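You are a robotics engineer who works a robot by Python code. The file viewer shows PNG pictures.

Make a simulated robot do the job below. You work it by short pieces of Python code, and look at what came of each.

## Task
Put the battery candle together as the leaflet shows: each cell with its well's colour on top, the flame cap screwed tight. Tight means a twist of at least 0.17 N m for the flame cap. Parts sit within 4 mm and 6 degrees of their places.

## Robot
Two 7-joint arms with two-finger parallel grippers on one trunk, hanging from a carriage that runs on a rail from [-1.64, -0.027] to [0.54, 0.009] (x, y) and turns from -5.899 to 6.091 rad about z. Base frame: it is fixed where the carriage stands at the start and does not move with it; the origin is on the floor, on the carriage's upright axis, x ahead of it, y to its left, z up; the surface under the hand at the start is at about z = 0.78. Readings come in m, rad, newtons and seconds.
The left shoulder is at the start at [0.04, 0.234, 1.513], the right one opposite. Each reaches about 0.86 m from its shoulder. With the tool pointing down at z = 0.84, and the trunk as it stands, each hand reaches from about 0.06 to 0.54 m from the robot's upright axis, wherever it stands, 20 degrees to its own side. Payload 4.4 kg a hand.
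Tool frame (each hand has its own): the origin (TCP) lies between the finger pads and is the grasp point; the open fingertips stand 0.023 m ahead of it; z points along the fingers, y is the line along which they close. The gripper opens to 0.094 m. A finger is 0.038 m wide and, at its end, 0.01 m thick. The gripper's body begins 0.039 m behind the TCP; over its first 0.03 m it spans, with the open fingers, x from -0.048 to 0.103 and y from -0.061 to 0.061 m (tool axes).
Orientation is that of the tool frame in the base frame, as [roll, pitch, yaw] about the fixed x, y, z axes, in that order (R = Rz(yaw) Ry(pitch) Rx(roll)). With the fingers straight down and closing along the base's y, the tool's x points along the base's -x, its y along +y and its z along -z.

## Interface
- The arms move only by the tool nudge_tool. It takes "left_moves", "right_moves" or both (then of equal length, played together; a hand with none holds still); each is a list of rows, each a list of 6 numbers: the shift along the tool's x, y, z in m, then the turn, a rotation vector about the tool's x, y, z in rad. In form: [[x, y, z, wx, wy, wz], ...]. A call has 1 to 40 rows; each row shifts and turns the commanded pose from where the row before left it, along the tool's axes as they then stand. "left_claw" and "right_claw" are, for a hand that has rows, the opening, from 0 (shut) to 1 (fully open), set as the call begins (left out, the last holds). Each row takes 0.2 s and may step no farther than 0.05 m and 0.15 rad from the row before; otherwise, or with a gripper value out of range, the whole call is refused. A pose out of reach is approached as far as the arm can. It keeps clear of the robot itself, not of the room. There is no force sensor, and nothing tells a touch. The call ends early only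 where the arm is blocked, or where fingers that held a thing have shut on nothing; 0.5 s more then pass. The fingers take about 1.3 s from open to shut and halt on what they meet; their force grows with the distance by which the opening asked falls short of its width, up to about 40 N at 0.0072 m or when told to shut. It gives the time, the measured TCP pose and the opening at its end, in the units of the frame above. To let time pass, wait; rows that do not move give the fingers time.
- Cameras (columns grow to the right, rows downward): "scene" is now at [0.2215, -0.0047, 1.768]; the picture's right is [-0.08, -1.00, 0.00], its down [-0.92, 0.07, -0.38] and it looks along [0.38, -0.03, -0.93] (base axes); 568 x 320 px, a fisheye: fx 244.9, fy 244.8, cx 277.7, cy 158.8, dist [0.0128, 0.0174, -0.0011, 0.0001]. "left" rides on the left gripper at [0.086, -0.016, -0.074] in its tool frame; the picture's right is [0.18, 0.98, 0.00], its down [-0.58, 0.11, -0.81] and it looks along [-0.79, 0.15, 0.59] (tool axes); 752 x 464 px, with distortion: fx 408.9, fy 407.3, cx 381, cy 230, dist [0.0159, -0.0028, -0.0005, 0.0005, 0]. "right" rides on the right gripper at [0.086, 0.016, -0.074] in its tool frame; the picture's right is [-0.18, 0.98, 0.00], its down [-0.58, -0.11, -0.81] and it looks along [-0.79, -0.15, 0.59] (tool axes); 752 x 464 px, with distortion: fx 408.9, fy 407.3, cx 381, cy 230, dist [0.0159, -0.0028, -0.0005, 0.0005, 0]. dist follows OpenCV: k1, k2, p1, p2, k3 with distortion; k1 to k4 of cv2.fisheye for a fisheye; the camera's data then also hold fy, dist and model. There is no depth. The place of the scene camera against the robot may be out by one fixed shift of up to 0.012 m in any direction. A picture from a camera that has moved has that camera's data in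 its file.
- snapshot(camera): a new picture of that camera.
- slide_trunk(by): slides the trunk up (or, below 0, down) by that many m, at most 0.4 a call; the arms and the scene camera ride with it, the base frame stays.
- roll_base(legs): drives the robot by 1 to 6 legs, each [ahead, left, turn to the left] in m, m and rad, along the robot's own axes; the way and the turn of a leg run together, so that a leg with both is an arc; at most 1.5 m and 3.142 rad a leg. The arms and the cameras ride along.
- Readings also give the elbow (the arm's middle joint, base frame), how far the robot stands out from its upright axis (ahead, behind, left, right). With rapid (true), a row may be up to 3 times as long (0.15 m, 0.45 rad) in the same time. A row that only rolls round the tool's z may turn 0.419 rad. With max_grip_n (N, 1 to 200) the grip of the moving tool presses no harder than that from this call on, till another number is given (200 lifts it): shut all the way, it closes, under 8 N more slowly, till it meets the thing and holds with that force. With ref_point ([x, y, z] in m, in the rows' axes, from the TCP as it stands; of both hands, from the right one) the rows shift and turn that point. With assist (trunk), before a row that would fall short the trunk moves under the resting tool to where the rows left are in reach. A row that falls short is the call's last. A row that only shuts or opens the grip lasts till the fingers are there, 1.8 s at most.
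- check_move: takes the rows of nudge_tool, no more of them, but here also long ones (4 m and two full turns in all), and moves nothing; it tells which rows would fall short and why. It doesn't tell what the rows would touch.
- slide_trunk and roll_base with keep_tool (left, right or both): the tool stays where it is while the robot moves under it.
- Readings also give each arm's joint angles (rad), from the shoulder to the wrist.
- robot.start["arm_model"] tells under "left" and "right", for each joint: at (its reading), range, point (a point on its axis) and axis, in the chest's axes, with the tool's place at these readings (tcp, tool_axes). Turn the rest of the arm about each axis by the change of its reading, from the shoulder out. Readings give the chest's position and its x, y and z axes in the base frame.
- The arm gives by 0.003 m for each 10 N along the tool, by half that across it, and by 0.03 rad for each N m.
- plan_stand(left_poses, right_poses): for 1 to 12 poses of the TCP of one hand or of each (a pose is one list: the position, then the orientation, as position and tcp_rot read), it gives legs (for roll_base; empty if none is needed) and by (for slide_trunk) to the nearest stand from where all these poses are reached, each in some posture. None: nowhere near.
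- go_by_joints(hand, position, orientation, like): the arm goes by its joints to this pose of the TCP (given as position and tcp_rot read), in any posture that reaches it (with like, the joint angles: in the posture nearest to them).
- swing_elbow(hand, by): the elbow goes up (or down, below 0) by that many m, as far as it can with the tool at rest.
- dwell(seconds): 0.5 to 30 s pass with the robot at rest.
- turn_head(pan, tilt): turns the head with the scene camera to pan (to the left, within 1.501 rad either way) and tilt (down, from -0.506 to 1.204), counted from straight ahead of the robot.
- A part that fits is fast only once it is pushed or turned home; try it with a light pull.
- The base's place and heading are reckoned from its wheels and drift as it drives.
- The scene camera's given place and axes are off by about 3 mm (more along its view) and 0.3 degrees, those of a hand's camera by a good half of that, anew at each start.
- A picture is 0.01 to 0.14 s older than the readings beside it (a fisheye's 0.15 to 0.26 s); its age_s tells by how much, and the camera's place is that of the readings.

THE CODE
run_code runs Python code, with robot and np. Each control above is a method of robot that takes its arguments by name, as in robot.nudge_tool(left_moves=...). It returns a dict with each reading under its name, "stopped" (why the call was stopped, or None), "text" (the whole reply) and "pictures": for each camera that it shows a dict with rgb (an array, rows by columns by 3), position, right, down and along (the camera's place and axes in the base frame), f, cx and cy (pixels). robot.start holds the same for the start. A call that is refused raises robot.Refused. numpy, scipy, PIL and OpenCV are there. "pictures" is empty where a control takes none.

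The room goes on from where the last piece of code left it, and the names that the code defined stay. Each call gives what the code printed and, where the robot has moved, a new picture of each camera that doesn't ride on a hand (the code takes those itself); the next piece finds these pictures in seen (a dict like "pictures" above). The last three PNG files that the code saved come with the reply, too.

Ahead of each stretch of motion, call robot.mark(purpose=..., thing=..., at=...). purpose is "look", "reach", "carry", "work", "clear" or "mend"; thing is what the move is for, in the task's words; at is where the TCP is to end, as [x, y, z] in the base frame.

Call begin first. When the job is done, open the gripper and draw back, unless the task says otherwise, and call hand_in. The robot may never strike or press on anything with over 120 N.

Request:
begin()

```text
The code runs in /workdir/runs/start0.
time: 0.0
left_position: [0.43, 0.2339, 1.122]
left_tcp_rot: [3.141, -0.001, 3.141]
left_opening: 0.094
left_joint angles: [0.552, 0.757, -0.913, 1.93, 0.887, -1.655, 0.899]
left_elbow: [0.2074, 0.4732, 1.2774]
right_position: [0.5967, -0.1699, 1.1411]
right_tcp_rot: [-3.141, 0.001, -3.141]
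right_opening: 0.0939
right_joint angles: [0.948, 0.422, -1.089, 1.279, 0.981, -1.574, 0.716]
right_elbow: [0.3352, -0.363, 1.3205]
trunk travel left (down, up): [-0.73, 0.04]
robot x, y, heading: [-0.0021, 0.0022, -0.004]
stands out: [0.652, 0.094, 0.556, 0.447]
chest position: [0.0002, -0.001, 1.5124]
chest axes: [[1.0, 0.0, 0.0], [0.0, 1.0, 0.0], [0.0, 0.0, 1.0]]
head pan, tilt: [-0.077, 1.183]
at 0 s; pictures: scene
```

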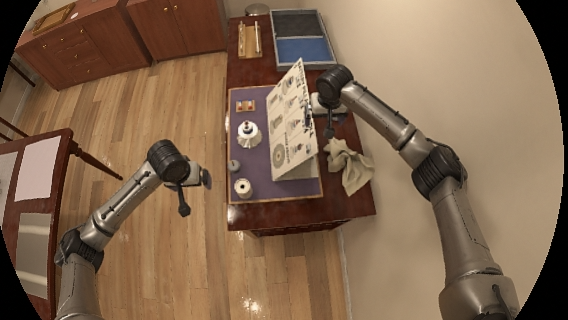

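```python
from PIL import Image
import cv2, json
print(robot.start.keys())
print(robot.start['arm_model'])
for c in ['scene','left','right']:
    r=robot.snapshot(camera=c)
    p=r['pictures'][c]
    print(c,{k:v for k,v in p.items() if k!='rgb'})
    im=Image.fromarray(p['rgb'])
    if c=='scene':
        im=im.crop((200,30,400,240)).resize((1200,1260),Image.BICUBIC)
    im.save(c+'.png')
```

```text
dict_keys(['stopped', 'text', 'time', 'left_position', 'left_tcp_rot', 'left_opening', 'left_joint angles', 'left_elbow', 'right_position', 'right_tcp_rot', 'right_opening', 'right_joint angles', 'right_elbow', 'trunk travel left (down, up)', 'robot x, y, heading', 'stands out', 'chest position', 'chest axes', 'head pan, tilt', 'pictures', 'arm_model'])
{'left': {'at': [0.55065, 0.75782, -0.91281, 1.92999, 0.8861, -1.65422, 0.8985], 'range': [[-1.15192, 2.96706], [-0.40143, 2.56563], [-2.56563, 2.56563], [0.03491, 2.51327], [-2.86234, 2.86234], [-2.00713, 2.00713], [-3.00197, 3.00197]], 'point': [[0.04, 0.1614, 0.0], [0.04, 0.2343, 0.0], [0.0827, 0.3116, -0.0695], [0.2075, 0.4738, -0.2363], [0.2922, 0.4064, -0.2473], [0.4296, 0.2338, -0.2288], [0.4296, 0.2338, -0.2838]], 'axis': [[0.0, -1.0, 0.0], [0.8522, 0.0, 0.5233], [-0.3801, -0.6873, 0.619], [-0.4543, -0.4442, -0.7722], [-0.6207, 0.7796, -0.0833], [-0.7823, -0.6229, -0.0004], [-0.0003, -0.0003, 1.0]], 'slides': [False, False, False, False, False, False, False], 'tcp': [0.4296, 0.2338, -0.3908], 'tool_axes': [[-1.0, 0.0, -0.0003], [0.0, 1.0, 0.0003], [0.0003, 0.0003, -1.0]]}, 'right': {'at': [0.94754, 0.42289, -1.08961, 1.27915, 0.98018, -1.57499, 0.71558], 'range': [[-1.15192, 2.96706], [-0.40143, 2.56563], [-2.56563, 2.56563], [0.03491, 2.51327], [-2.86234, 2.86234], [-2.00713, 2.00713], [-3.00197, 3.00197]], 'point':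 [[0.04, -0.1614, 0.0], [0.04, -0.2344, 0.0], [0.1232, -0.2805, -0.0598], [0.335, -0.3628, -0.1942], [0.4307, -0.314, -0.2112], [0.5977, -0.1688, -0.2105], [0.5977, -0.1688, -0.2655]], 'axis': [[0.0, -1.0, 0.0], [-0.5837, 0.0, -0.812], [0.7405, -0.4104, -0.5322], [0.3631, -0.4221, 0.8307], [0.7546, 0.6561, 0.0035], [0.6561, -0.7546, 0.0001], [-0.0005, -0.0005, -1.0]], 'slides': [False, False, False, False, False, False, False], 'tcp': [0.5976, -0.1689, -0.3725], 'tool_axes': [[-1.0, -0.0002, 0.0005], [-0.0002, 1.0, -0.0005], [-0.0005, -0.0005, -1.0]]}}
scene {'position': array([ 0.2215, -0.0047,  1.768 ]), 'right': array([-0.0769, -0.997 ,  0.    ]), 'down': array([-0.9231,  0.0712, -0.378 ]), 'along': array([ 0.3768, -0.0291, -0.9258]), 'f': 244.9, 'cx': 277.7, 'cy': 158.8, 'fy': 244.8, 'dist': array([ 0.0128,  0.0174, -0.0011,  0.0001]), 'model': 'fisheye', 'age_s': 0.19}
left {'position': array([0.3425, 0.2168, 1.197 ]), 'right': array([-1.829e-01,  9.831e-01,  3.000e-04]), 'down': array([0.5828, 0.1081, 0.8054]), 'along': array([ 0.7918,  0.1475, -0.5927]), 'f': 408.9, 'cx': 381.0, 'cy': 230.0, 'fy': 407.3, 'dist': array([ 0.0159, -0.0028, -0.0005,  0.0005,  0.    ]), 'model': 'radial', 'age_s': 0.105}
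right {'position': array([ 0.5105, -0.1527,  1.2153]), 'right': array([ 0.185 ,  0.9827, -0.0023]), 'down': array([ 0.5825, -0.1079,  0.8056]), 'along': array([ 0.7914, -0.1504, -0.5924]), 'f': 408.9, 'cx': 381.0, 'cy': 230.0, 'fy': 407.3, 'dist': array([ 0.0159, -0.0028, -0.0005,  0.0005,  0.    ]), 'model': 'radial', 'age_s': 0.115}
at 0 s; pictures: scene.png, left.png, right.png
```

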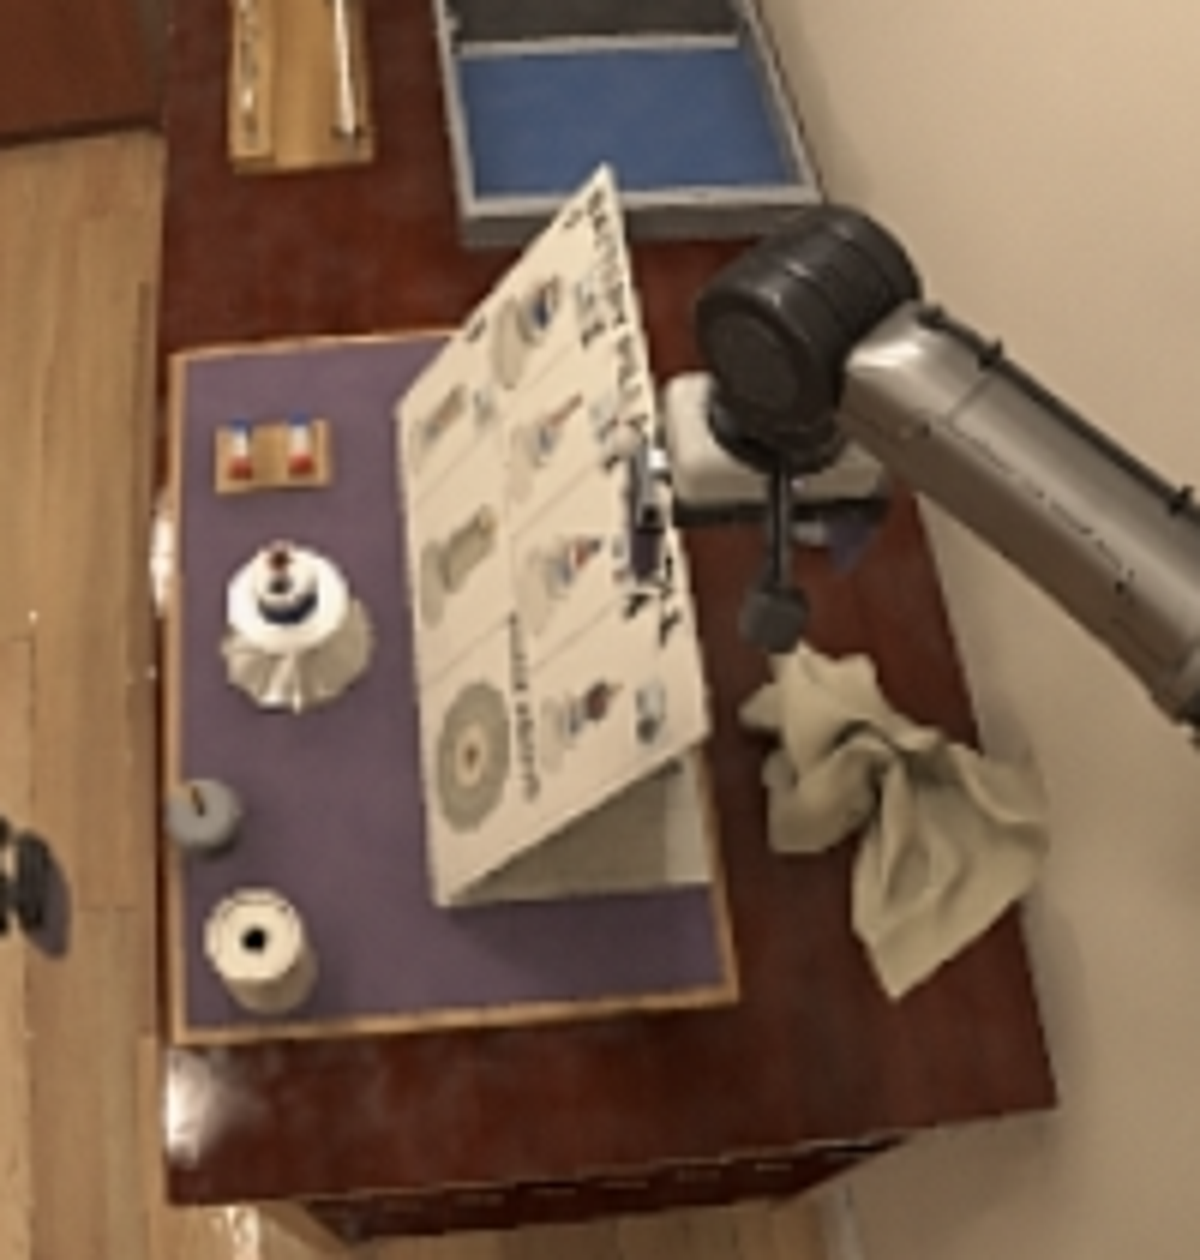

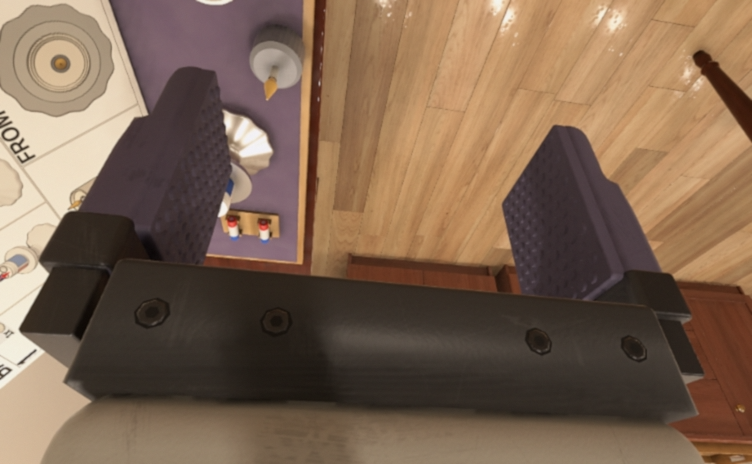

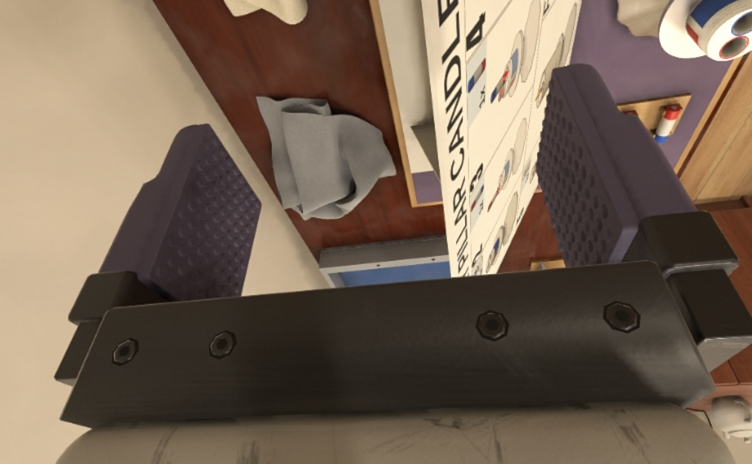

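```python
from scipy.spatial.transform import Rotation as Rot
def Kmat(p): return np.array([[p['f'],0,p['cx']],[0,p.get('fy',p['f']),p['cy']],[0,0,1.]])
def Rcam(p):
    R=np.stack([p['right'],p['down'],p['along']],1); u,s,vt=np.linalg.svd(R); return u@vt
def ray(p,uv):
    uv=np.array(uv,float).reshape(-1,1,2)
    if p['model']=='fisheye': n=cv2.fisheye.undistortPoints(uv,Kmat(p),np.array(p['dist'],float))
    else: n=cv2.undistortPoints(uv,Kmat(p),np.array(p['dist'],float))
    n=n.reshape(-1,2); d=np.c_[n,np.ones(len(n))]@Rcam(p).T
    return d/np.linalg.norm(d,axis=1,keepdims=True)
def atz(p,uv,z):
    d=ray(p,uv); o=np.array(p['position']); return (o+d*((z-o[2])/d[:,2:3])).squeeze()
def proj(p,X):
    X=np.array(X,float).reshape(-1,3); c=(X-np.array(p['position']))@Rcam(p)
    if p['model']=='fisheye': uv,_=cv2.fisheye.projectPoints(c.reshape(-1,1,3),np.zeros(3),np.zeros(3),Kmat(p),np.array(p['dist'],float))
    else: uv,_=cv2.projectPoints(c.reshape(-1,1,3),np.zeros(3),np.zeros(3),Kmat(p),np.array(p['dist'],float))
    return uv.reshape(-1,2).squeeze()
def tri(obs):
    A=np.zeros((3,3));b=np.zeros(3)
    for p,uv in obs:
        d=ray(p,uv)[0];M=np.eye(3)-np.outer(d,d);A+=M;b+=M@np.array(p['position'])
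    X=np.linalg.solve(A,b)
    return X,[np.round(proj(p,X)-uv,1) for p,uv in obs]
def snap(c): return robot.snapshot(camera=c)['pictures'][c]
def crop(p,box,s,name,grid=0):
    im=Image.fromarray(p['rgb']).crop(box); im=im.resize((im.width*s,im.height*s),Image.BICUBIC)
    if grid:
        from PIL import ImageDraw
        d=ImageDraw.Draw(im)
        for x in range((box[0]//grid+1)*grid,box[2],grid):
            X=(x-box[0]+.5)*s; d.line([(X,0),(X,8)],fill=(0,255,0)); d.text((X+2,8),str(x),fill=(0,255,0))
        for y in range((box[1]//grid+1)*grid,box[3],grid):
            Y=(y-box[1]+.5)*s; d.line([(0,Y),(8,Y)],fill=(0,255,0)); d.text((10,Y-4),str(y),fill=(0,255,0))
    im.save(name); return im
np.set_printoptions(precision=4,suppress=True)
S0,L0,R0=snap('scene'),snap('left'),snap('right')
crop(S0,(220,90,280,210),10,'a.png',10)
crop(L0,(180,0,330,270),5,'b.png',20)
crop(R0,(600,0,752,160),6,'c.png',20)
```

```text
at 0 s; pictures: a.png, b.png, c.png
```

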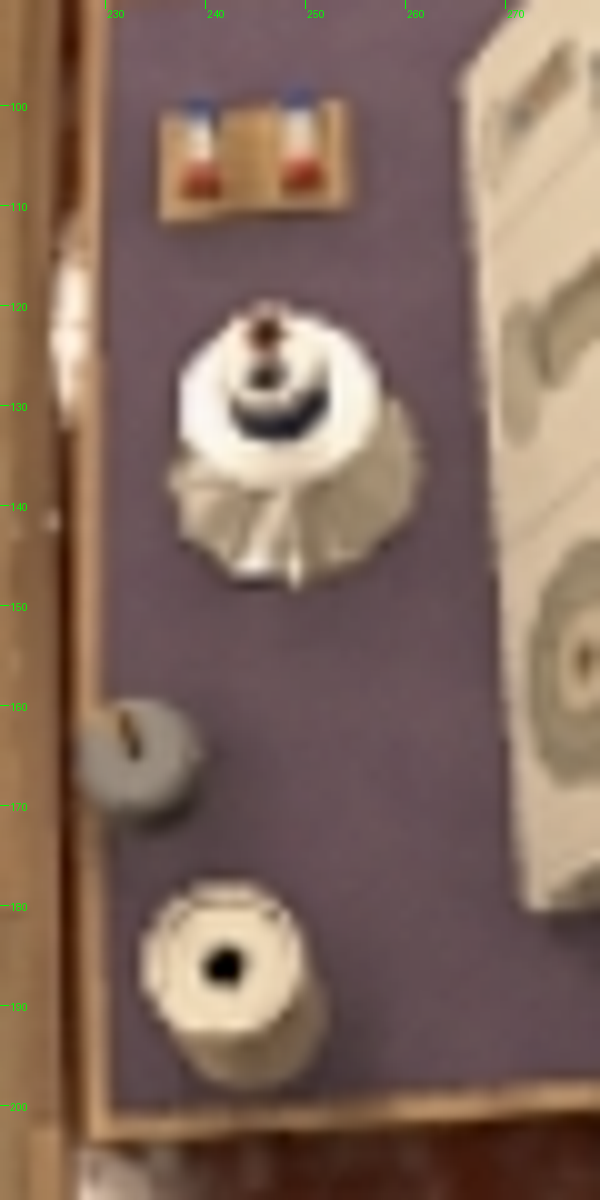

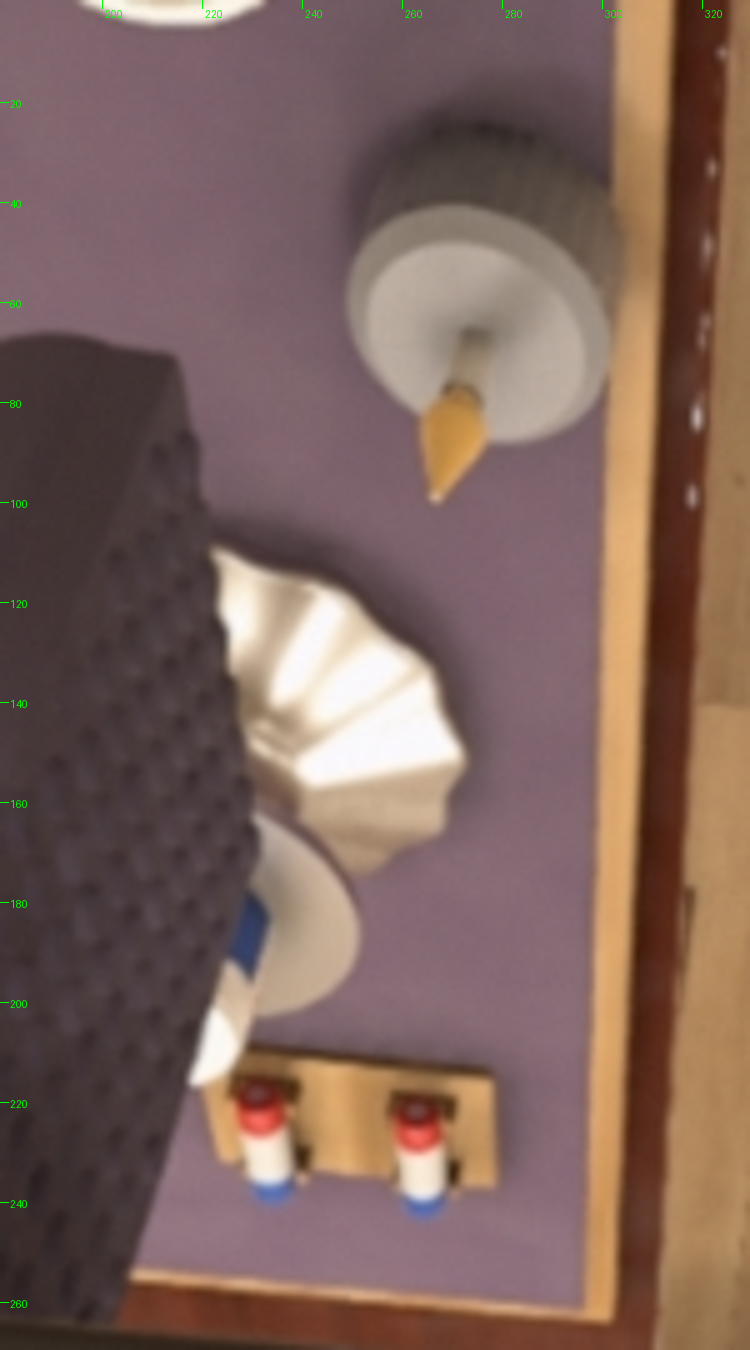

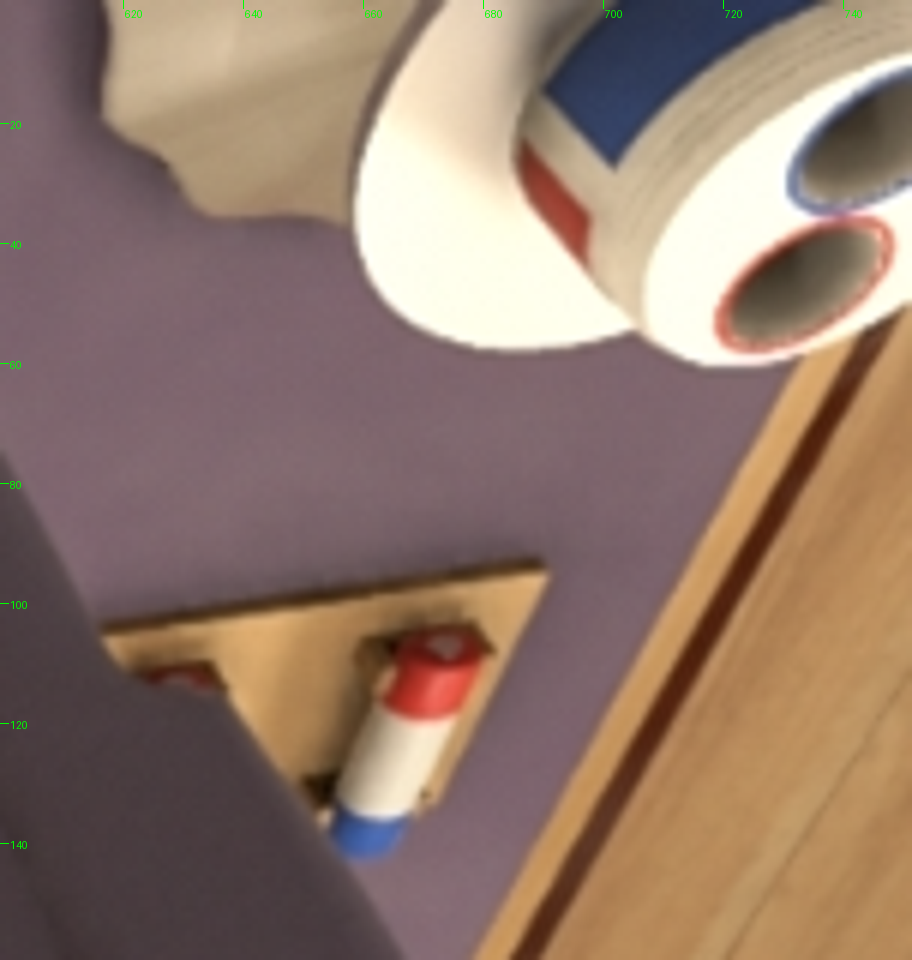

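```python
print('cell1 red end',tri([(L0,(262.8,221.5)),(R0,(673.8,106.8))]))
print('cell1 red end',tri([(L0,(262.8,221.5)),(R0,(673.8,106.8)),(S0,(239.7,108.3))]))
print('cradle corner',tri([(L0,(278.5,214.5)),(R0,(691,94.5)),(S0,(235.5,111.3))]))
print('red well',tri([(R0,(733.5,47)),(S0,(246,122.5))]))
print('blue well',tri([(R0,(745,22)),(S0,(246,126.9))]))
print('flame tip',tri([(L0,(266.5,99.5)),(S0,(231.5,160))]))
print('cap top',tri([(L0,(274.5,66.5)),(S0,(233,165))]))
for n,uv in dict(mat_nl=(228.5,203.5),mat_fl=(228,89),leaf_nb=(272.5,180.5),leaf_fb=(266,97.5),foot=(249,136),sleeve_b=(244.5,190)).items(): print(n,atz(S0,uv,0.785))
print('mat far left',tri([(L0,(302,263)),(S0,(228,89))]))
for z in (0.85,0.88,0.9): print(atz(S0,(242,186),z))
```

```text
cell1 red end (array([0.874 , 0.1285, 0.8086]), [array([0.1, 0.4]), array([-0.2, -0.5])])
cell1 red end (array([0.8787, 0.1274, 0.8073]), [array([-0.3,  1.5]), array([-3.3,  2.2]), array([-0.6,  1. ])])
cradle corner (array([0.8738, 0.1495, 0.7941]), [array([-0.5,  1.6]), array([-3. ,  1.2]), array([-0.6,  0.8])])
red well (array([0.7385, 0.0857, 0.9068]), [array([-1.5,  4.5]), array([-0.1,  0.8])])
blue well (array([0.7194, 0.0861, 0.9045]), [array([-1.2,  4.3]), array([-0. ,  0.7])])
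flame tip (array([0.599 , 0.1531, 0.8642]), [array([-0.4, -0.6]), array([-0.1, -0.1])])
cap top (array([0.5945, 0.1543, 0.8172]), [array([0.2, 0.4]), array([0.1, 0.1])])
mat_nl [0.4386 0.1821 0.785 ]
mat_fl [1.0274 0.1891 0.785 ]
leaf_nb [ 0.5252 -0.0063  0.785 ]
leaf_fb [ 0.9526 -0.0031  0.785 ]
foot [0.7432 0.0857 0.785 ]
sleeve_b [0.4922 0.1131 0.785 ]
mat far left (array([1.0301, 0.19  , 0.7819]), [array([-0.2, -0.1]), array([-0.1, -0. ])])
[0.4912 0.1146 0.85  ]
[0.4824 0.1107 0.88  ]
[0.4765 0.1081 0.9   ]
at 0 s; pictures: none, as the robot has not moved
```

```python
nb=atz(S0,(272.5,180.5),0.785); fb=atz(S0,(266,97.5),0.785)
def atx(p,uv,x):
    d=ray(p,uv)[0];o=np.array(p['position']);return o+d*(x-o[0])/d[0]
nt=atx(S0,(317.7,152.5),nb[0]); ft=atx(S0,(300.5,57),fb[0]); print(nt,ft)
up=((nt-nb)+(ft-fb))/2; print(up,np.linalg.norm(up))
def rect(p,W=1000,H=740):
    u,v=np.meshgrid(np.linspace(-.03,1.03,W),np.linspace(1.05,-.03,H))
    X=fb+u[...,None]*(nb-fb)+v[...,None]*up
    uv=proj(p,X.reshape(-1,3)).reshape(H,W,2).astype(np.float32)
    return cv2.remap(p['rgb'],uv[...,0],uv[...,1],cv2.INTER_CUBIC)
for n,p in zip('abc',(S0,L0,R0)): Image.fromarray(rect(p)).save(n+'.png')
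```

```text
[ 0.5252 -0.1575  1.0512] [ 0.9526 -0.1544  1.0538]
[ 0.     -0.1513  0.2675] 0.3072996807282031
at 0 s; pictures: a.png, b.png, c.png
```

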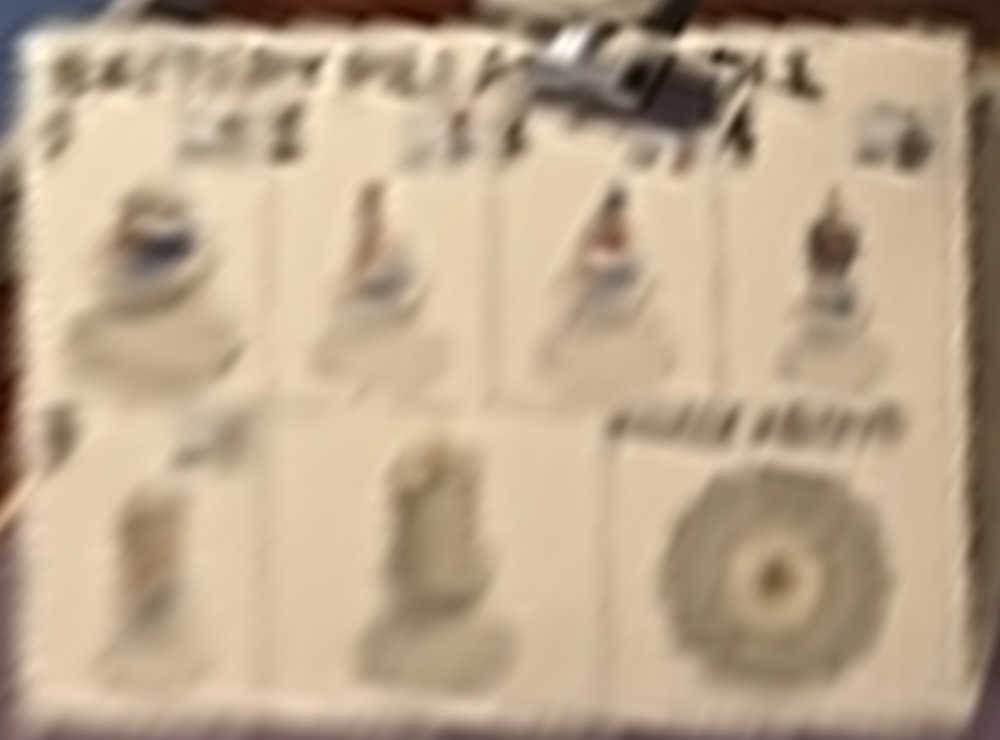

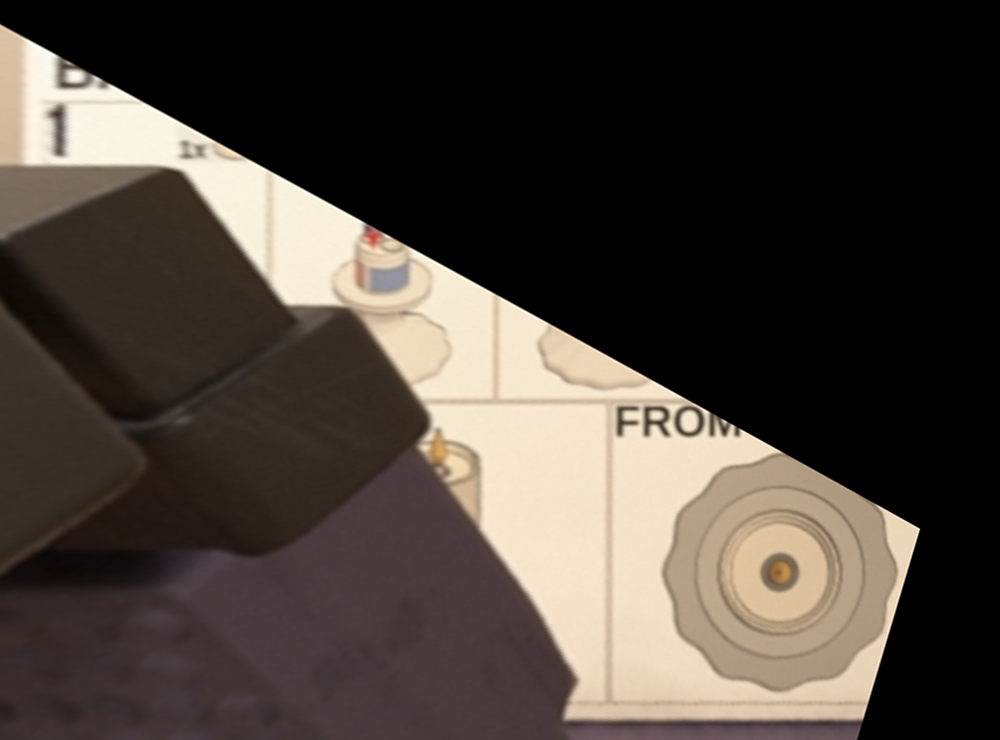

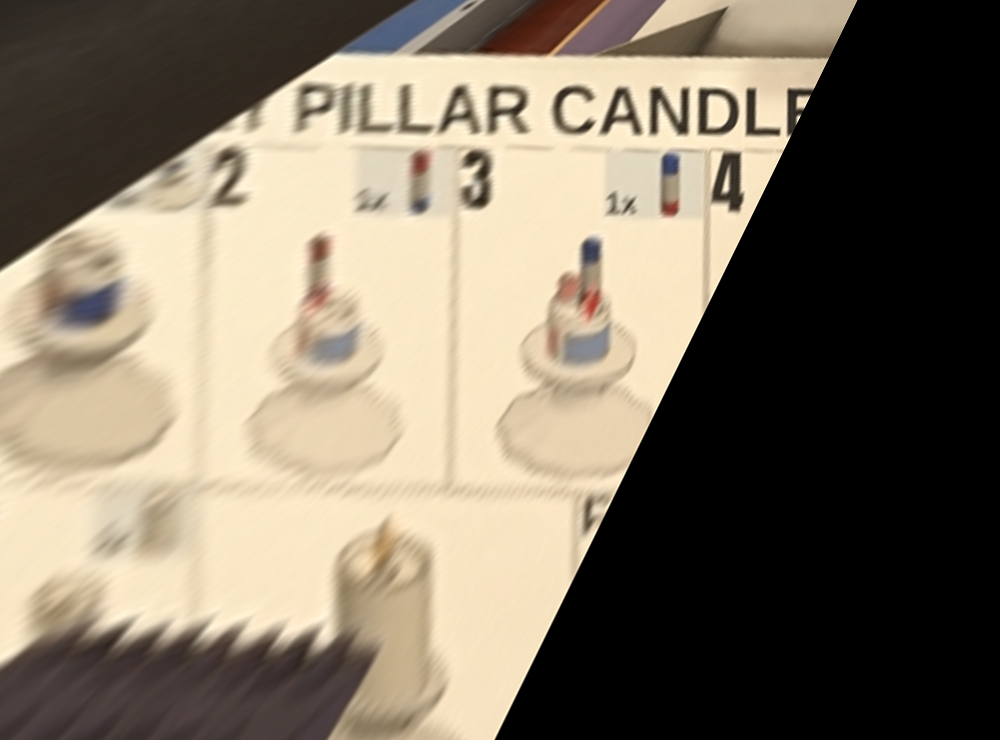

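```python
def T_of(pos,rot):
    T=np.eye(4);T[:3,:3]=Rot.from_euler('xyz',rot).as_matrix();T[:3,3]=pos;return T
st=robot.start
def toolcam(h):
    s=1 if h=='left' else -1
    p=dict(L0); p['position']=np.array([0.086,-0.016*s,-0.074]); p['right']=np.array([0.184*s,0.983,0]);p['down']=np.array([-0.5827,0.108*s,-0.8055]);p['along']=np.array([-0.7916,0.149*s,0.5926]);return p
tc=toolcam('left')
def aty(p,uv,y):
    d=ray(p,uv);o=np.array(p['position']);return (o+d*((y-o[1])/d[:,1:2])).squeeze()
crop(L0,(480,100,700,320),5,'a.png',20)
crop(L0,(60,50,280,280),5,'b.png',20)
print(aty(tc,[(555,126),(503,203),(510,245),(522,293),(580,298),(612,280),(585,195)],0.047))
print(aty(tc,[(214,71),(231,165),(222,205),(203,262),(160,260)],-0.047))
print('wall',atz(S0,[(341,240),(349,315)],0.0), 'desk',atz(S0,[(376,214),(227,230)],0.78))
crop(S0,(130,120,230,230),9,'c.png',10)
```

```text
[[ 0.0197  0.047   0.0194]
 [-0.0153  0.047   0.0197]
 [-0.017   0.047   0.0027]
 [-0.0164  0.047  -0.0154]
 [ 0.0077  0.047  -0.0291]
 [ 0.019   0.047  -0.0304]
 [ 0.0207  0.047  -0.0076]]
[[ 0.0183 -0.047   0.0217]
 [-0.018  -0.047   0.0238]
 [-0.0211 -0.047   0.0091]
 [-0.0194 -0.047  -0.0131]
 [ 0.0084 -0.047  -0.0296]]
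wall [[ 0.2736 -0.4677  0.    ]
 [-0.2876 -0.4711  0.    ]] desk [[ 0.3384 -0.4333  0.78  ]
 [ 0.3293  0.1925  0.78  ]]
at 0 s; pictures: a.png, b.png, c.png
```

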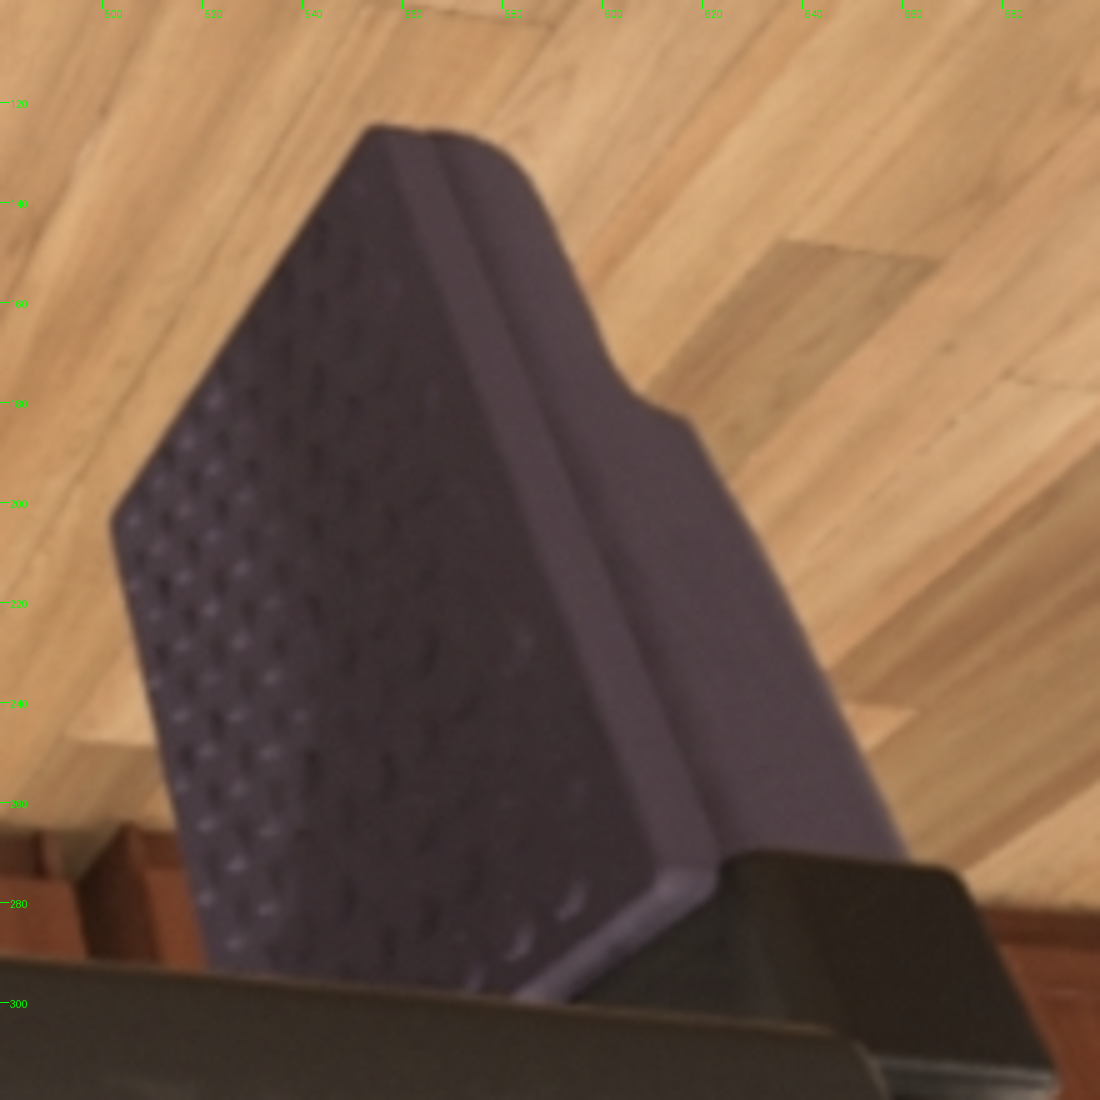

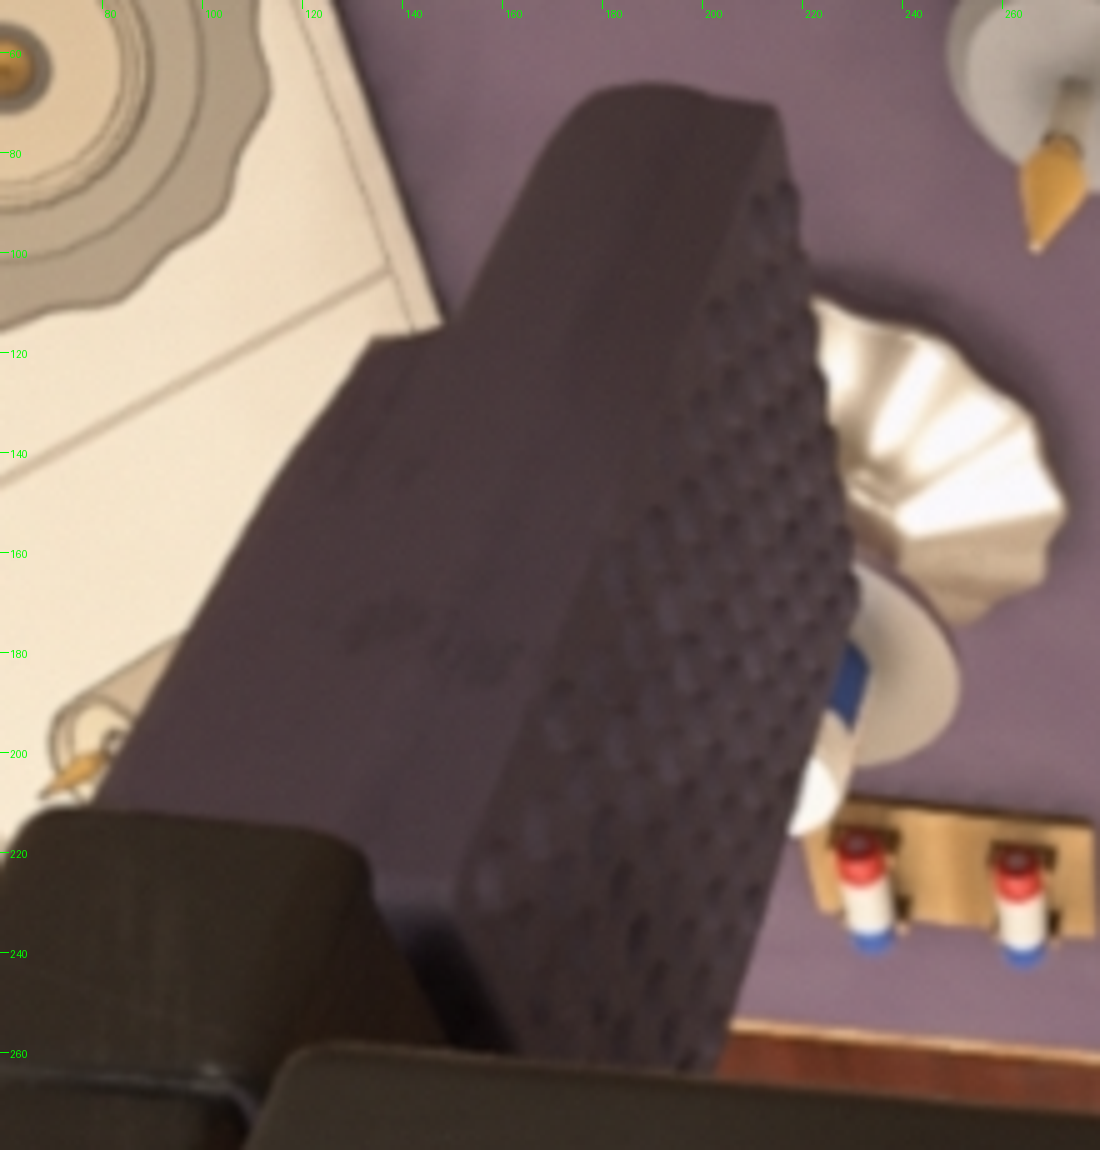

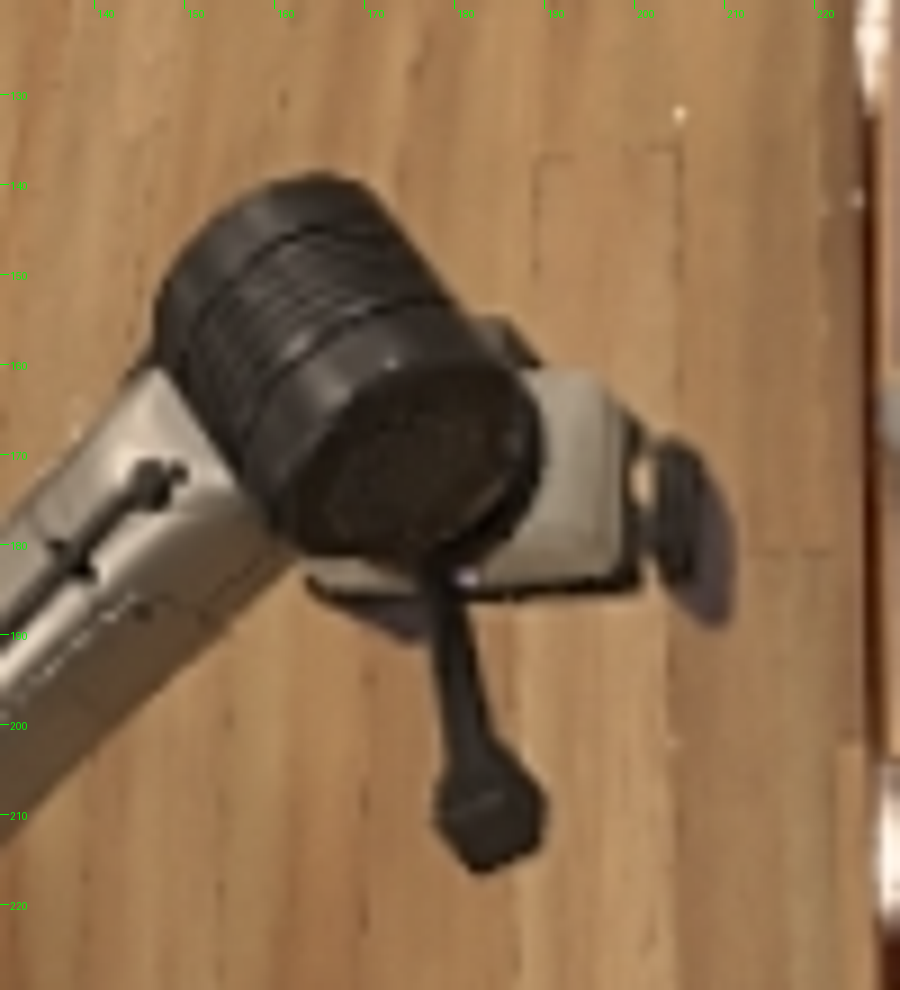

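```python
AM=st['arm_model']
def fk(h,q):
    m=AM[h];R=np.eye(3);t=np.zeros(3);P=[];A=[]
    for i in range(7):
        p=np.array(m['point'][i]);a=np.array(m['axis'][i]);a/=np.linalg.norm(a)
        P.append(R@p+t);A.append(R@a)
        Ri=Rot.from_rotvec(a*(q[i]-m['at'][i])).as_matrix()
        t=R@(p-Ri@p)+t;R=R@Ri
    T=np.eye(4);T[:3,:3]=R@np.array(m['tool_axes']).T;T[:3,3]=R@np.array(m['tcp'])+t
    return T,np.array(P),np.array(A)
def ik(h,q,T,it=15,k=0.0):
    q=np.array(q,float);rg=np.array(AM[h]['range']);mid=rg.mean(1)
    for _ in range(it):
        F,P,A=fk(h,q)
        e=np.r_[T[:3,3]-F[:3,3],Rot.from_matrix(T[:3,:3]@F[:3,:3].T).as_rotvec()]
        J=np.r_[np.cross(A,F[:3,3]-P).T,A.T]
        Jp=J.T@np.linalg.inv(J@J.T+1e-4*np.eye(6))
        q=np.clip(q+Jp@e+k*(np.eye(7)-Jp@J)@((mid-q)/(rg[:,1]-rg[:,0])**2),rg[:,0],rg[:,1])
        if np.linalg.norm(e)<1e-4 and _>2:break
    return q,np.linalg.norm(e)
def pose(p,z,x):
    z=np.array(z,float);z/=np.linalg.norm(z);x=np.array(x,float);x-=z*(x@z);x/=np.linalg.norm(x)
    T=np.eye(4);T[:3,:3]=np.stack([x,np.cross(z,x),z],1);T[:3,3]=p;return T
def interp(A,B,s):
    T=np.eye(4);T[:3,3]=A[:3,3]*(1-s)+B[:3,3]*s
    T[:3,:3]=A[:3,:3]@Rot.from_rotvec(s*Rot.from_matrix(A[:3,:3].T@B[:3,:3]).as_rotvec()).as_matrix();return T
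def sim(h,q,C,Ts,k=0.0,n=20):
    Ci=np.linalg.inv(C);cur=C@fk(h,q)[0]
    for name,T in Ts:
        me=0;m6=9;ey=9
        for s in np.linspace(0,1,n+1)[1:]:
            q,e=ik(h,q,Ci@interp(cur,T,s),k=k);me=max(me,e);m6=min(m6,abs(q[5]))
            el=(C@np.r_[fk(h,q)[1][3],1])[:3];ey=min(ey,el[1])
        cur=T
        print(f'{name:8s}',np.round(q,2),'err %.3f min|q6| %.2f'%(me,m6),'elbow',np.round(el,2),'min y %.2f'%ey)
    return q
DN=(0,0,-1)
for xr,zs in [(0.42,1.36)]:
  for k in (0,0.3):
    C=np.eye(4);C[:3,3]=[xr,0.007,zs]
    print(xr,zs,k)
    sim('left',st['left_joint angles'],C,[('red',pose((.872,.128,.826),DN,(-1,0,0))),('ins',pose((.738,.105,.93),(0,-1,0),(0,0,1))),('blue',pose((.926,.075,.826),DN,(1,0,0))),('ins',pose((.72,.105,.94),(0,-1,0),(0,0,1))),('stem',pose((.73,.1,.84),(0,-1,0),(0,0,1)))],k)
    sim('right',st['right_joint angles'],C,[('hover',pose((.61,.11,1.0),DN,(-1,0,0))),('cap',pose((.594,.154,.815),DN,(-1,0,0))),('on',pose((.73,.087,.93),DN,(-1,0,0))),('sleeve',pose((.48,.11,.88),DN,(-1,0,0))),('over',pose((.73,.087,1.08),DN,(-1,0,0)))],k)
```

```text
0.42 1.36 0
red      [ 0.53  0.39 -1.07  1.45  0.65 -1.42  0.87] err 0.000 min|q6| 1.42 elbow [0.65 0.36 1.06] min y 0.36
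ins      [-0.16  0.35 -0.3   1.69  1.9  -1.25  1.42] err 0.000 min|q6| 1.25 elbow [0.43 0.36 1.  ] min y 0.36
blue     [ 0.36 -0.4   0.29  1.18 -0.55 -1.45  3.  ] err 0.112 min|q6| 0.87 elbow [0.61 0.1  1.04] min y 0.10
ins      [-0.24 -0.11  0.18  1.76  1.49 -1.77  1.51] err 0.050 min|q6| 1.41 elbow [0.4  0.21 0.99] min y 0.10
stem     [-0.13 -0.08  0.17  1.35  1.45 -1.72  1.2 ] err 0.000 min|q6| 1.72 elbow [0.44 0.22 0.99] min y 0.21
hover    [ 0.57 -0.01 -1.51  2.05  0.64 -2.01  1.81] err 0.004 min|q6| 1.60 elbow [ 0.66 -0.19  1.05] min y -0.36
cap      [ 0.44 -0.07 -1.69  1.5   0.45 -1.52  1.68] err 0.000 min|q6| 1.52 elbow [ 0.61 -0.17  1.02] min y -0.19
on       [ 0.69  0.11 -1.46  1.77  0.7  -1.71  1.54] err 0.000 min|q6| 1.53 elbow [ 0.7  -0.24  1.07] min y -0.24
sleeve   [ 0.34  0.01 -1.82  1.88  0.34 -1.78  1.91] err 0.000 min|q6| 1.71 elbow [ 0.58 -0.2   1.  ] min y -0.24
over     [ 0.86  0.05 -1.31  2.01  0.96 -2.01  1.72] err 0.002 min|q6| 1.80 elbow [ 0.75 -0.22  1.12] min y -0.22
0.42 1.36 0.3
red      [ 0.58  0.42 -1.17  1.45  0.71 -1.38  0.92] err 0.000 min|q6| 1.38 elbow [0.67 0.37 1.07] min y 0.37
ins      [-0.    0.61 -0.68  1.69  2.24 -0.95  1.24] err 0.000 min|q6| 0.95 elbow [0.48 0.44 1.04] min y 0.37
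blue     [ 0.36 -0.4   0.27  1.18 -0.54 -1.46  3.  ] err 0.111 min|q6| 0.22 elbow [0.61 0.1  1.04] min y 0.10
ins      [-0.17  0.46 -0.4   1.76  1.99 -1.13  1.4 ] err 0.049 min|q6| 1.00 elbow [0.43 0.4  1.02] min y 0.10
stem     [ 0.02  0.47 -0.7   1.35  2.27 -1.09  1.01] err 0.000 min|q6| 1.04 elbow [0.49 0.39 1.02] min y 0.39
hover    [ 0.61 -0.01 -1.54  2.05  0.68 -1.98  1.85] err 0.000 min|q6| 1.60 elbow [ 0.68 -0.19  1.05] min y -0.36
cap      [ 0.3  -0.07 -1.53  1.5   0.3  -1.58  1.53] err 0.000 min|q6| 1.58 elbow [ 0.57 -0.17  1.01] min y -0.19
on       [ 0.48  0.07 -1.24  1.77  0.5  -1.84  1.34] err 0.000 min|q6| 1.59 elbow [ 0.64 -0.22  1.03] min y -0.22
sleeve   [ 0.04  0.04 -1.55  1.88  0.05 -1.84  1.57] err 0.000 min|q6| 1.84 elbow [ 0.48 -0.21  0.98] min y -0.22
over     [ 0.87  0.05 -1.32  2.01  0.97 -1.99  1.73] err 0.055 min|q6| 1.87 elbow [ 0.75 -0.22  1.12] min y -0.22
at 0 s; pictures: none, as the robot has not moved
```

```python
LEAF=np.array([nb+a*(fb-nb)+b*up for a in np.linspace(0,1,25) for b in np.linspace(0,1.03,18)])
def armpts(h,q,C):
    F,P,A=fk(h,q);pts=np.r_[np.linspace(P[1],P[3],10),np.linspace(P[3],P[5],10),np.linspace(P[5],F[:3,3]-0.06*F[:3,2],4)]
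    return pts@C[:3,:3].T+C[:3,3]
def sim(h,q,C,Ts,k=0.0,n=20):
    Ci=np.linalg.inv(C);cur=C@fk(h,q)[0]
    for name,T in Ts:
        me=0;m6=9;ey=9;cl=9
        for s in np.linspace(0,1,n+1)[1:]:
            q,e=ik(h,q,Ci@interp(cur,T,s),k=k);me=max(me,e);m6=min(m6,abs(q[5]))
            pts=armpts(h,q,C);el=pts[9];ey=min(ey,el[1]);cl=min(cl,np.linalg.norm(pts[:,None]-LEAF,axis=2).min())
        cur=T
        print(f'{name:8s}',np.round(q,2),'err %.3f min|q6| %.2f'%(me,m6),'elbow',np.round(el,2),'min y %.2f leaf %.2f'%(ey,cl))
    return q
s20,c20=np.sin(np.radians(20)),np.cos(np.radians(20))
for xr,zs,th in [(0.53,1.513,0),(0.48,1.47,0),(0.44,1.45,0)]:
  for k in (0.2,):
    C=T_of([xr,0.008,zs],[0,0,th])
    print(xr,zs,k)
    sim('left',st['left_joint angles'],C,[('red',pose((.872,.128,.826),DN,(-1,0,0))),('ins',pose((.738,.105,.93),(0,-1,0),(0,0,1))),('back',pose((.72,.18,.95),(0,-1,0),(0,0,1))),('stem',pose((.73,.1,.845),(0,-1,-.2),(0,0,1)))],k)
    sim('right',st['right_joint angles'],C,[('mid',pose((1.0,-.1,1.13),DN,(0,-1,0))),('hover',pose((.93,.075,1.05),DN,(1,0,0))),('blue',pose((.926,.075,.826),(-s20,0,-c20),(1,0,0))),('over',pose((.8,.08,1.03),(1,0,-1),(1,0,1))),('ins',pose((.705,.087,.93),(c20,0,-s20),(0,0,1))),('cap',pose((.594,.154,.815),DN,(.5,1,0))),('on',pose((.73,.087,.93),DN,(1,1,0))),('t',pose((.73,.087,.93),DN,(0,-1,0))),('t',pose((.73,.087,.93),DN,(-1,0,0))),('t',pose((.73,.087,.93),DN,(0,1,0))),('sleeve',pose((.48,.11,.88),DN,(-1,0,0))),('over',pose((.73,.087,1.08),DN,(-1,0,0)))],k)
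```

```text
0.53 1.513 0.2
red      [ 0.32  0.32 -1.18  1.18  0.48 -1.06  0.91] err 0.000 min|q6| 1.06 elbow [0.7  0.33 1.17] min y 0.33 leaf 0.16
ins      [-0.18  0.39 -0.6   1.24  2.18 -1.2   0.81] err 0.000 min|q6| 1.07 elbow [0.53 0.37 1.16] min y 0.34 leaf 0.17
back     [-0.23  0.58 -0.62  1.33  2.33 -1.23  0.76] err 0.000 min|q6| 1.20 elbow [0.52 0.43 1.19] min y 0.37 leaf 0.22
stem     [-0.07  0.31 -0.7   0.91  2.14 -1.11  0.66] err 0.000 min|q6| 1.11 elbow [0.57 0.34 1.15] min y 0.34 leaf 0.18
mid      [ 0.96  0.53 -1.38  1.74  1.03 -1.52 -0.39] err 0.000 min|q6| 1.52 elbow [ 0.85 -0.39  1.32] min y -0.39 leaf 0.15
hover    [ 0.98  0.11 -1.71  1.49  0.98 -1.35 -1.65] err 0.000 min|q6| 1.35 elbow [ 0.88 -0.24  1.3 ] min y -0.38 leaf 0.15
blue     [ 0.64 -0.4  -1.45  0.03  1.25 -1.01 -2.81] err 0.263 min|q6| 1.01 elbow [ 0.77 -0.05  1.25] min y -0.23 leaf 0.10
over     [ 0.51  0.12 -1.79  1.77 -0.3  -1.71 -1.39] err 0.022 min|q6| 0.92 elbow [ 0.75 -0.24  1.18] min y -0.24 leaf 0.11
ins      [ 0.05  0.01 -1.71  1.2  -1.15 -1.54 -1.16] err 0.000 min|q6| 1.54 elbow [ 0.59 -0.2   1.14] min y -0.24 leaf 0.05
cap      [ 0.08 -0.2  -1.64  0.9   0.1  -1.1  -2.66] err 0.000 min|q6| 1.10 elbow [ 0.6  -0.12  1.15] min y -0.21 leaf 0.05
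on       [ 0.36  0.1  -1.57  1.53  0.37 -1.44 -2.4 ] err 0.000 min|q6| 1.13 elbow [ 0.7  -0.23  1.16] min y -0.23 leaf 0.07
t        [ 0.03  0.02 -1.14  1.53  0.04 -1.52 -0.43] err 0.000 min|q6| 1.45 elbow [ 0.59 -0.21  1.14] min y -0.23 leaf 0.07
t        [-0.14 -0.08 -0.92  1.53 -0.16 -1.51  0.92] err 0.000 min|q6| 1.51 elbow [ 0.54 -0.17  1.14] min y -0.21 leaf 0.07
t        [-0.3  -0.23 -0.68  1.53 -0.37 -1.44  2.24] err 0.000 min|q6| 1.44 elbow [ 0.49 -0.12  1.16] min y -0.17 leaf 0.08
sleeve   [-0.34 -0.   -1.36  1.35 -0.34 -1.3   1.44] err 0.000 min|q6| 1.30 elbow [ 0.45 -0.19  1.16] min y -0.20 leaf 0.09
over     [-0.01 -0.04 -1.08  1.96 -0.03 -1.99  1.07] err 0.000 min|q6| 1.34 elbow [ 0.58 -0.19  1.14] min y -0.21 leaf 0.08
0.48 1.47 0.2
red      [ 0.41  0.34 -1.17  1.23  0.56 -1.16  0.88] err 0.000 min|q6| 1.16 elbow [0.68 0.34 1.14] min y 0.34 leaf 0.16
ins      [-0.13  0.44 -0.59  1.37  2.17 -1.15  0.97] err 0.000 min|q6| 1.15 elbow [0.5  0.38 1.12] min y 0.35 leaf 0.17
back     [-0.17  0.64 -0.62  1.45  2.35 -1.16  0.9 ] err 0.000 min|q6| 1.14 elbow [0.49 0.45 1.16] min y 0.39 leaf 0.22
stem     [-0.02  0.39 -0.75  1.1   2.16 -1.03  0.83] err 0.000 min|q6| 1.03 elbow [0.53 0.37 1.12] min y 0.37 leaf 0.18
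mid      [ 1.05  0.49 -1.33  1.63  1.11 -1.58 -0.49] err 0.000 min|q6| 1.58 elbow [ 0.82 -0.37  1.3 ] min y -0.37 leaf 0.14
hover    [ 1.05  0.1  -1.62  1.43  1.06 -1.4  -1.76] err 0.000 min|q6| 1.40 elbow [ 0.84 -0.23  1.28] min y -0.37 leaf 0.15
blue     [ 0.68 -0.2  -1.35  0.49  1.03 -1.23 -2.42] err 0.178 min|q6| 0.91 elbow [ 0.75 -0.12  1.19] min y -0.23 leaf 0.11
over     [ 0.6   0.13 -1.7   1.84 -0.2  -1.73 -1.47] err 0.142 min|q6| 1.12 elbow [ 0.73 -0.24  1.16] min y -0.25 leaf 0.08
ins      [ 0.16  0.06 -1.71  1.39 -1.05 -1.57 -1.29] err 0.000 min|q6| 1.57 elbow [ 0.58 -0.22  1.1 ] min y -0.24 leaf 0.02
cap      [ 0.21 -0.14 -1.68  1.12  0.24 -1.24 -2.65] err 0.000 min|q6| 1.23 elbow [ 0.59 -0.14  1.11] min y -0.23 leaf 0.01
on       [ 0.53  0.11 -1.59  1.6   0.53 -1.49 -2.38] err 0.000 min|q6| 1.26 elbow [ 0.71 -0.24  1.14] min y -0.24 leaf 0.05
t        [ 0.2   0.05 -1.19  1.6   0.2  -1.63 -0.37] err 0.000 min|q6| 1.50 elbow [ 0.6  -0.21  1.1 ] min y -0.24 leaf 0.04
t        [ 0.02 -0.05 -0.97  1.6  -0.01 -1.65  0.97] err 0.000 min|q6| 1.63 elbow [ 0.54 -0.18  1.1 ] min y -0.21 leaf 0.04
t        [-0.17 -0.22 -0.71  1.6  -0.27 -1.61  2.26] err 0.000 min|q6| 1.61 elbow [ 0.48 -0.13  1.11] min y -0.18 leaf 0.04
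sleeve   [-0.22  0.04 -1.41  1.55 -0.22 -1.48  1.43] err 0.000 min|q6| 1.48 elbow [ 0.44 -0.21  1.1 ] min y -0.21 leaf 0.06
over     [ 0.34  0.02 -1.2   1.97  0.36 -2.01  1.36] err 0.045 min|q6| 1.51 elbow [ 0.65 -0.21  1.12] min y -0.21 leaf 0.04
0.44 1.45 0.2
red      [ 0.48  0.32 -1.15  1.18  0.62 -1.19  0.83] err 0.000 min|q6| 1.19 elbow [0.66 0.33 1.13] min y 0.33 leaf 0.16
ins      [-0.07  0.43 -0.57  1.38  2.15 -1.16  1.06] err 0.000 min|q6| 1.16 elbow [0.48 0.38 1.1 ] min y 0.34 leaf 0.17
back     [-0.1   0.64 -0.61  1.46  2.34 -1.16  0.99] err 0.000 min|q6| 1.15 elbow [0.47 0.45 1.14] min y 0.39 leaf 0.22
stem     [ 0.04  0.4  -0.76  1.13  2.15 -1.03  0.92] err 0.000 min|q6| 1.03 elbow [0.52 0.37 1.1 ] min y 0.37 leaf 0.18
mid      [ 1.09  0.43 -1.29  1.49  1.14 -1.6  -0.58] err 0.000 min|q6| 1.58 elbow [ 0.8  -0.36  1.3 ] min y -0.36 leaf 0.12
hover    [ 1.08  0.08 -1.56  1.32  1.1  -1.43 -1.86] err 0.000 min|q6| 1.43 elbow [ 0.81 -0.22  1.27] min y -0.35 leaf 0.15
blue     [ 0.81 -0.4  -1.47  0.03  1.3  -1.19 -2.75] err 0.157 min|q6| 1.08 elbow [ 0.72 -0.05  1.22] min y -0.22 leaf 0.12
over     [ 0.76  0.12 -1.74  1.83 -0.05 -1.71 -1.41] err 0.042 min|q6| 1.08 elbow [ 0.73 -0.24  1.17] min y -0.24 leaf 0.09
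ins      [ 0.29  0.07 -1.76  1.46 -0.92 -1.61 -1.31] err 0.000 min|q6| 1.61 elbow [ 0.58 -0.22  1.09] min y -0.24 leaf 0.01
cap      [ 0.33 -0.13 -1.72  1.18  0.36 -1.27 -2.64] err 0.000 min|q6| 1.27 elbow [ 0.6  -0.15  1.1 ] min y -0.23 leaf 0.01
on       [ 0.64  0.1  -1.6   1.58  0.64 -1.48 -2.38] err 0.000 min|q6| 1.29 elbow [ 0.7  -0.23  1.15] min y -0.23 leaf 0.04
t        [ 0.32  0.05 -1.22  1.58  0.32 -1.65 -0.35] err 0.000 min|q6| 1.49 elbow [ 0.61 -0.22  1.1 ] min y -0.23 leaf 0.04
t        [ 0.15 -0.04 -0.99  1.58  0.1  -1.69  1.  ] err 0.000 min|q6| 1.65 elbow [ 0.55 -0.19  1.08] min y -0.22 leaf 0.02
t        [-0.05 -0.2  -0.73  1.58 -0.18 -1.68  2.28] err 0.000 min|q6| 1.68 elbow [ 0.49 -0.13  1.09] min y -0.18 leaf 0.02
sleeve   [-0.11  0.05 -1.44  1.62 -0.11 -1.56  1.44] err 0.000 min|q6| 1.56 elbow [ 0.44 -0.21  1.08] min y -0.21 leaf 0.04
over     [ 0.52  0.05 -1.23  1.93  0.56 -2.01  1.44] err 0.024 min|q6| 1.59 elbow [ 0.67 -0.21  1.13] min y -0.21 leaf 0.03
at 0 s; pictures: none, as the robot has not moved
```

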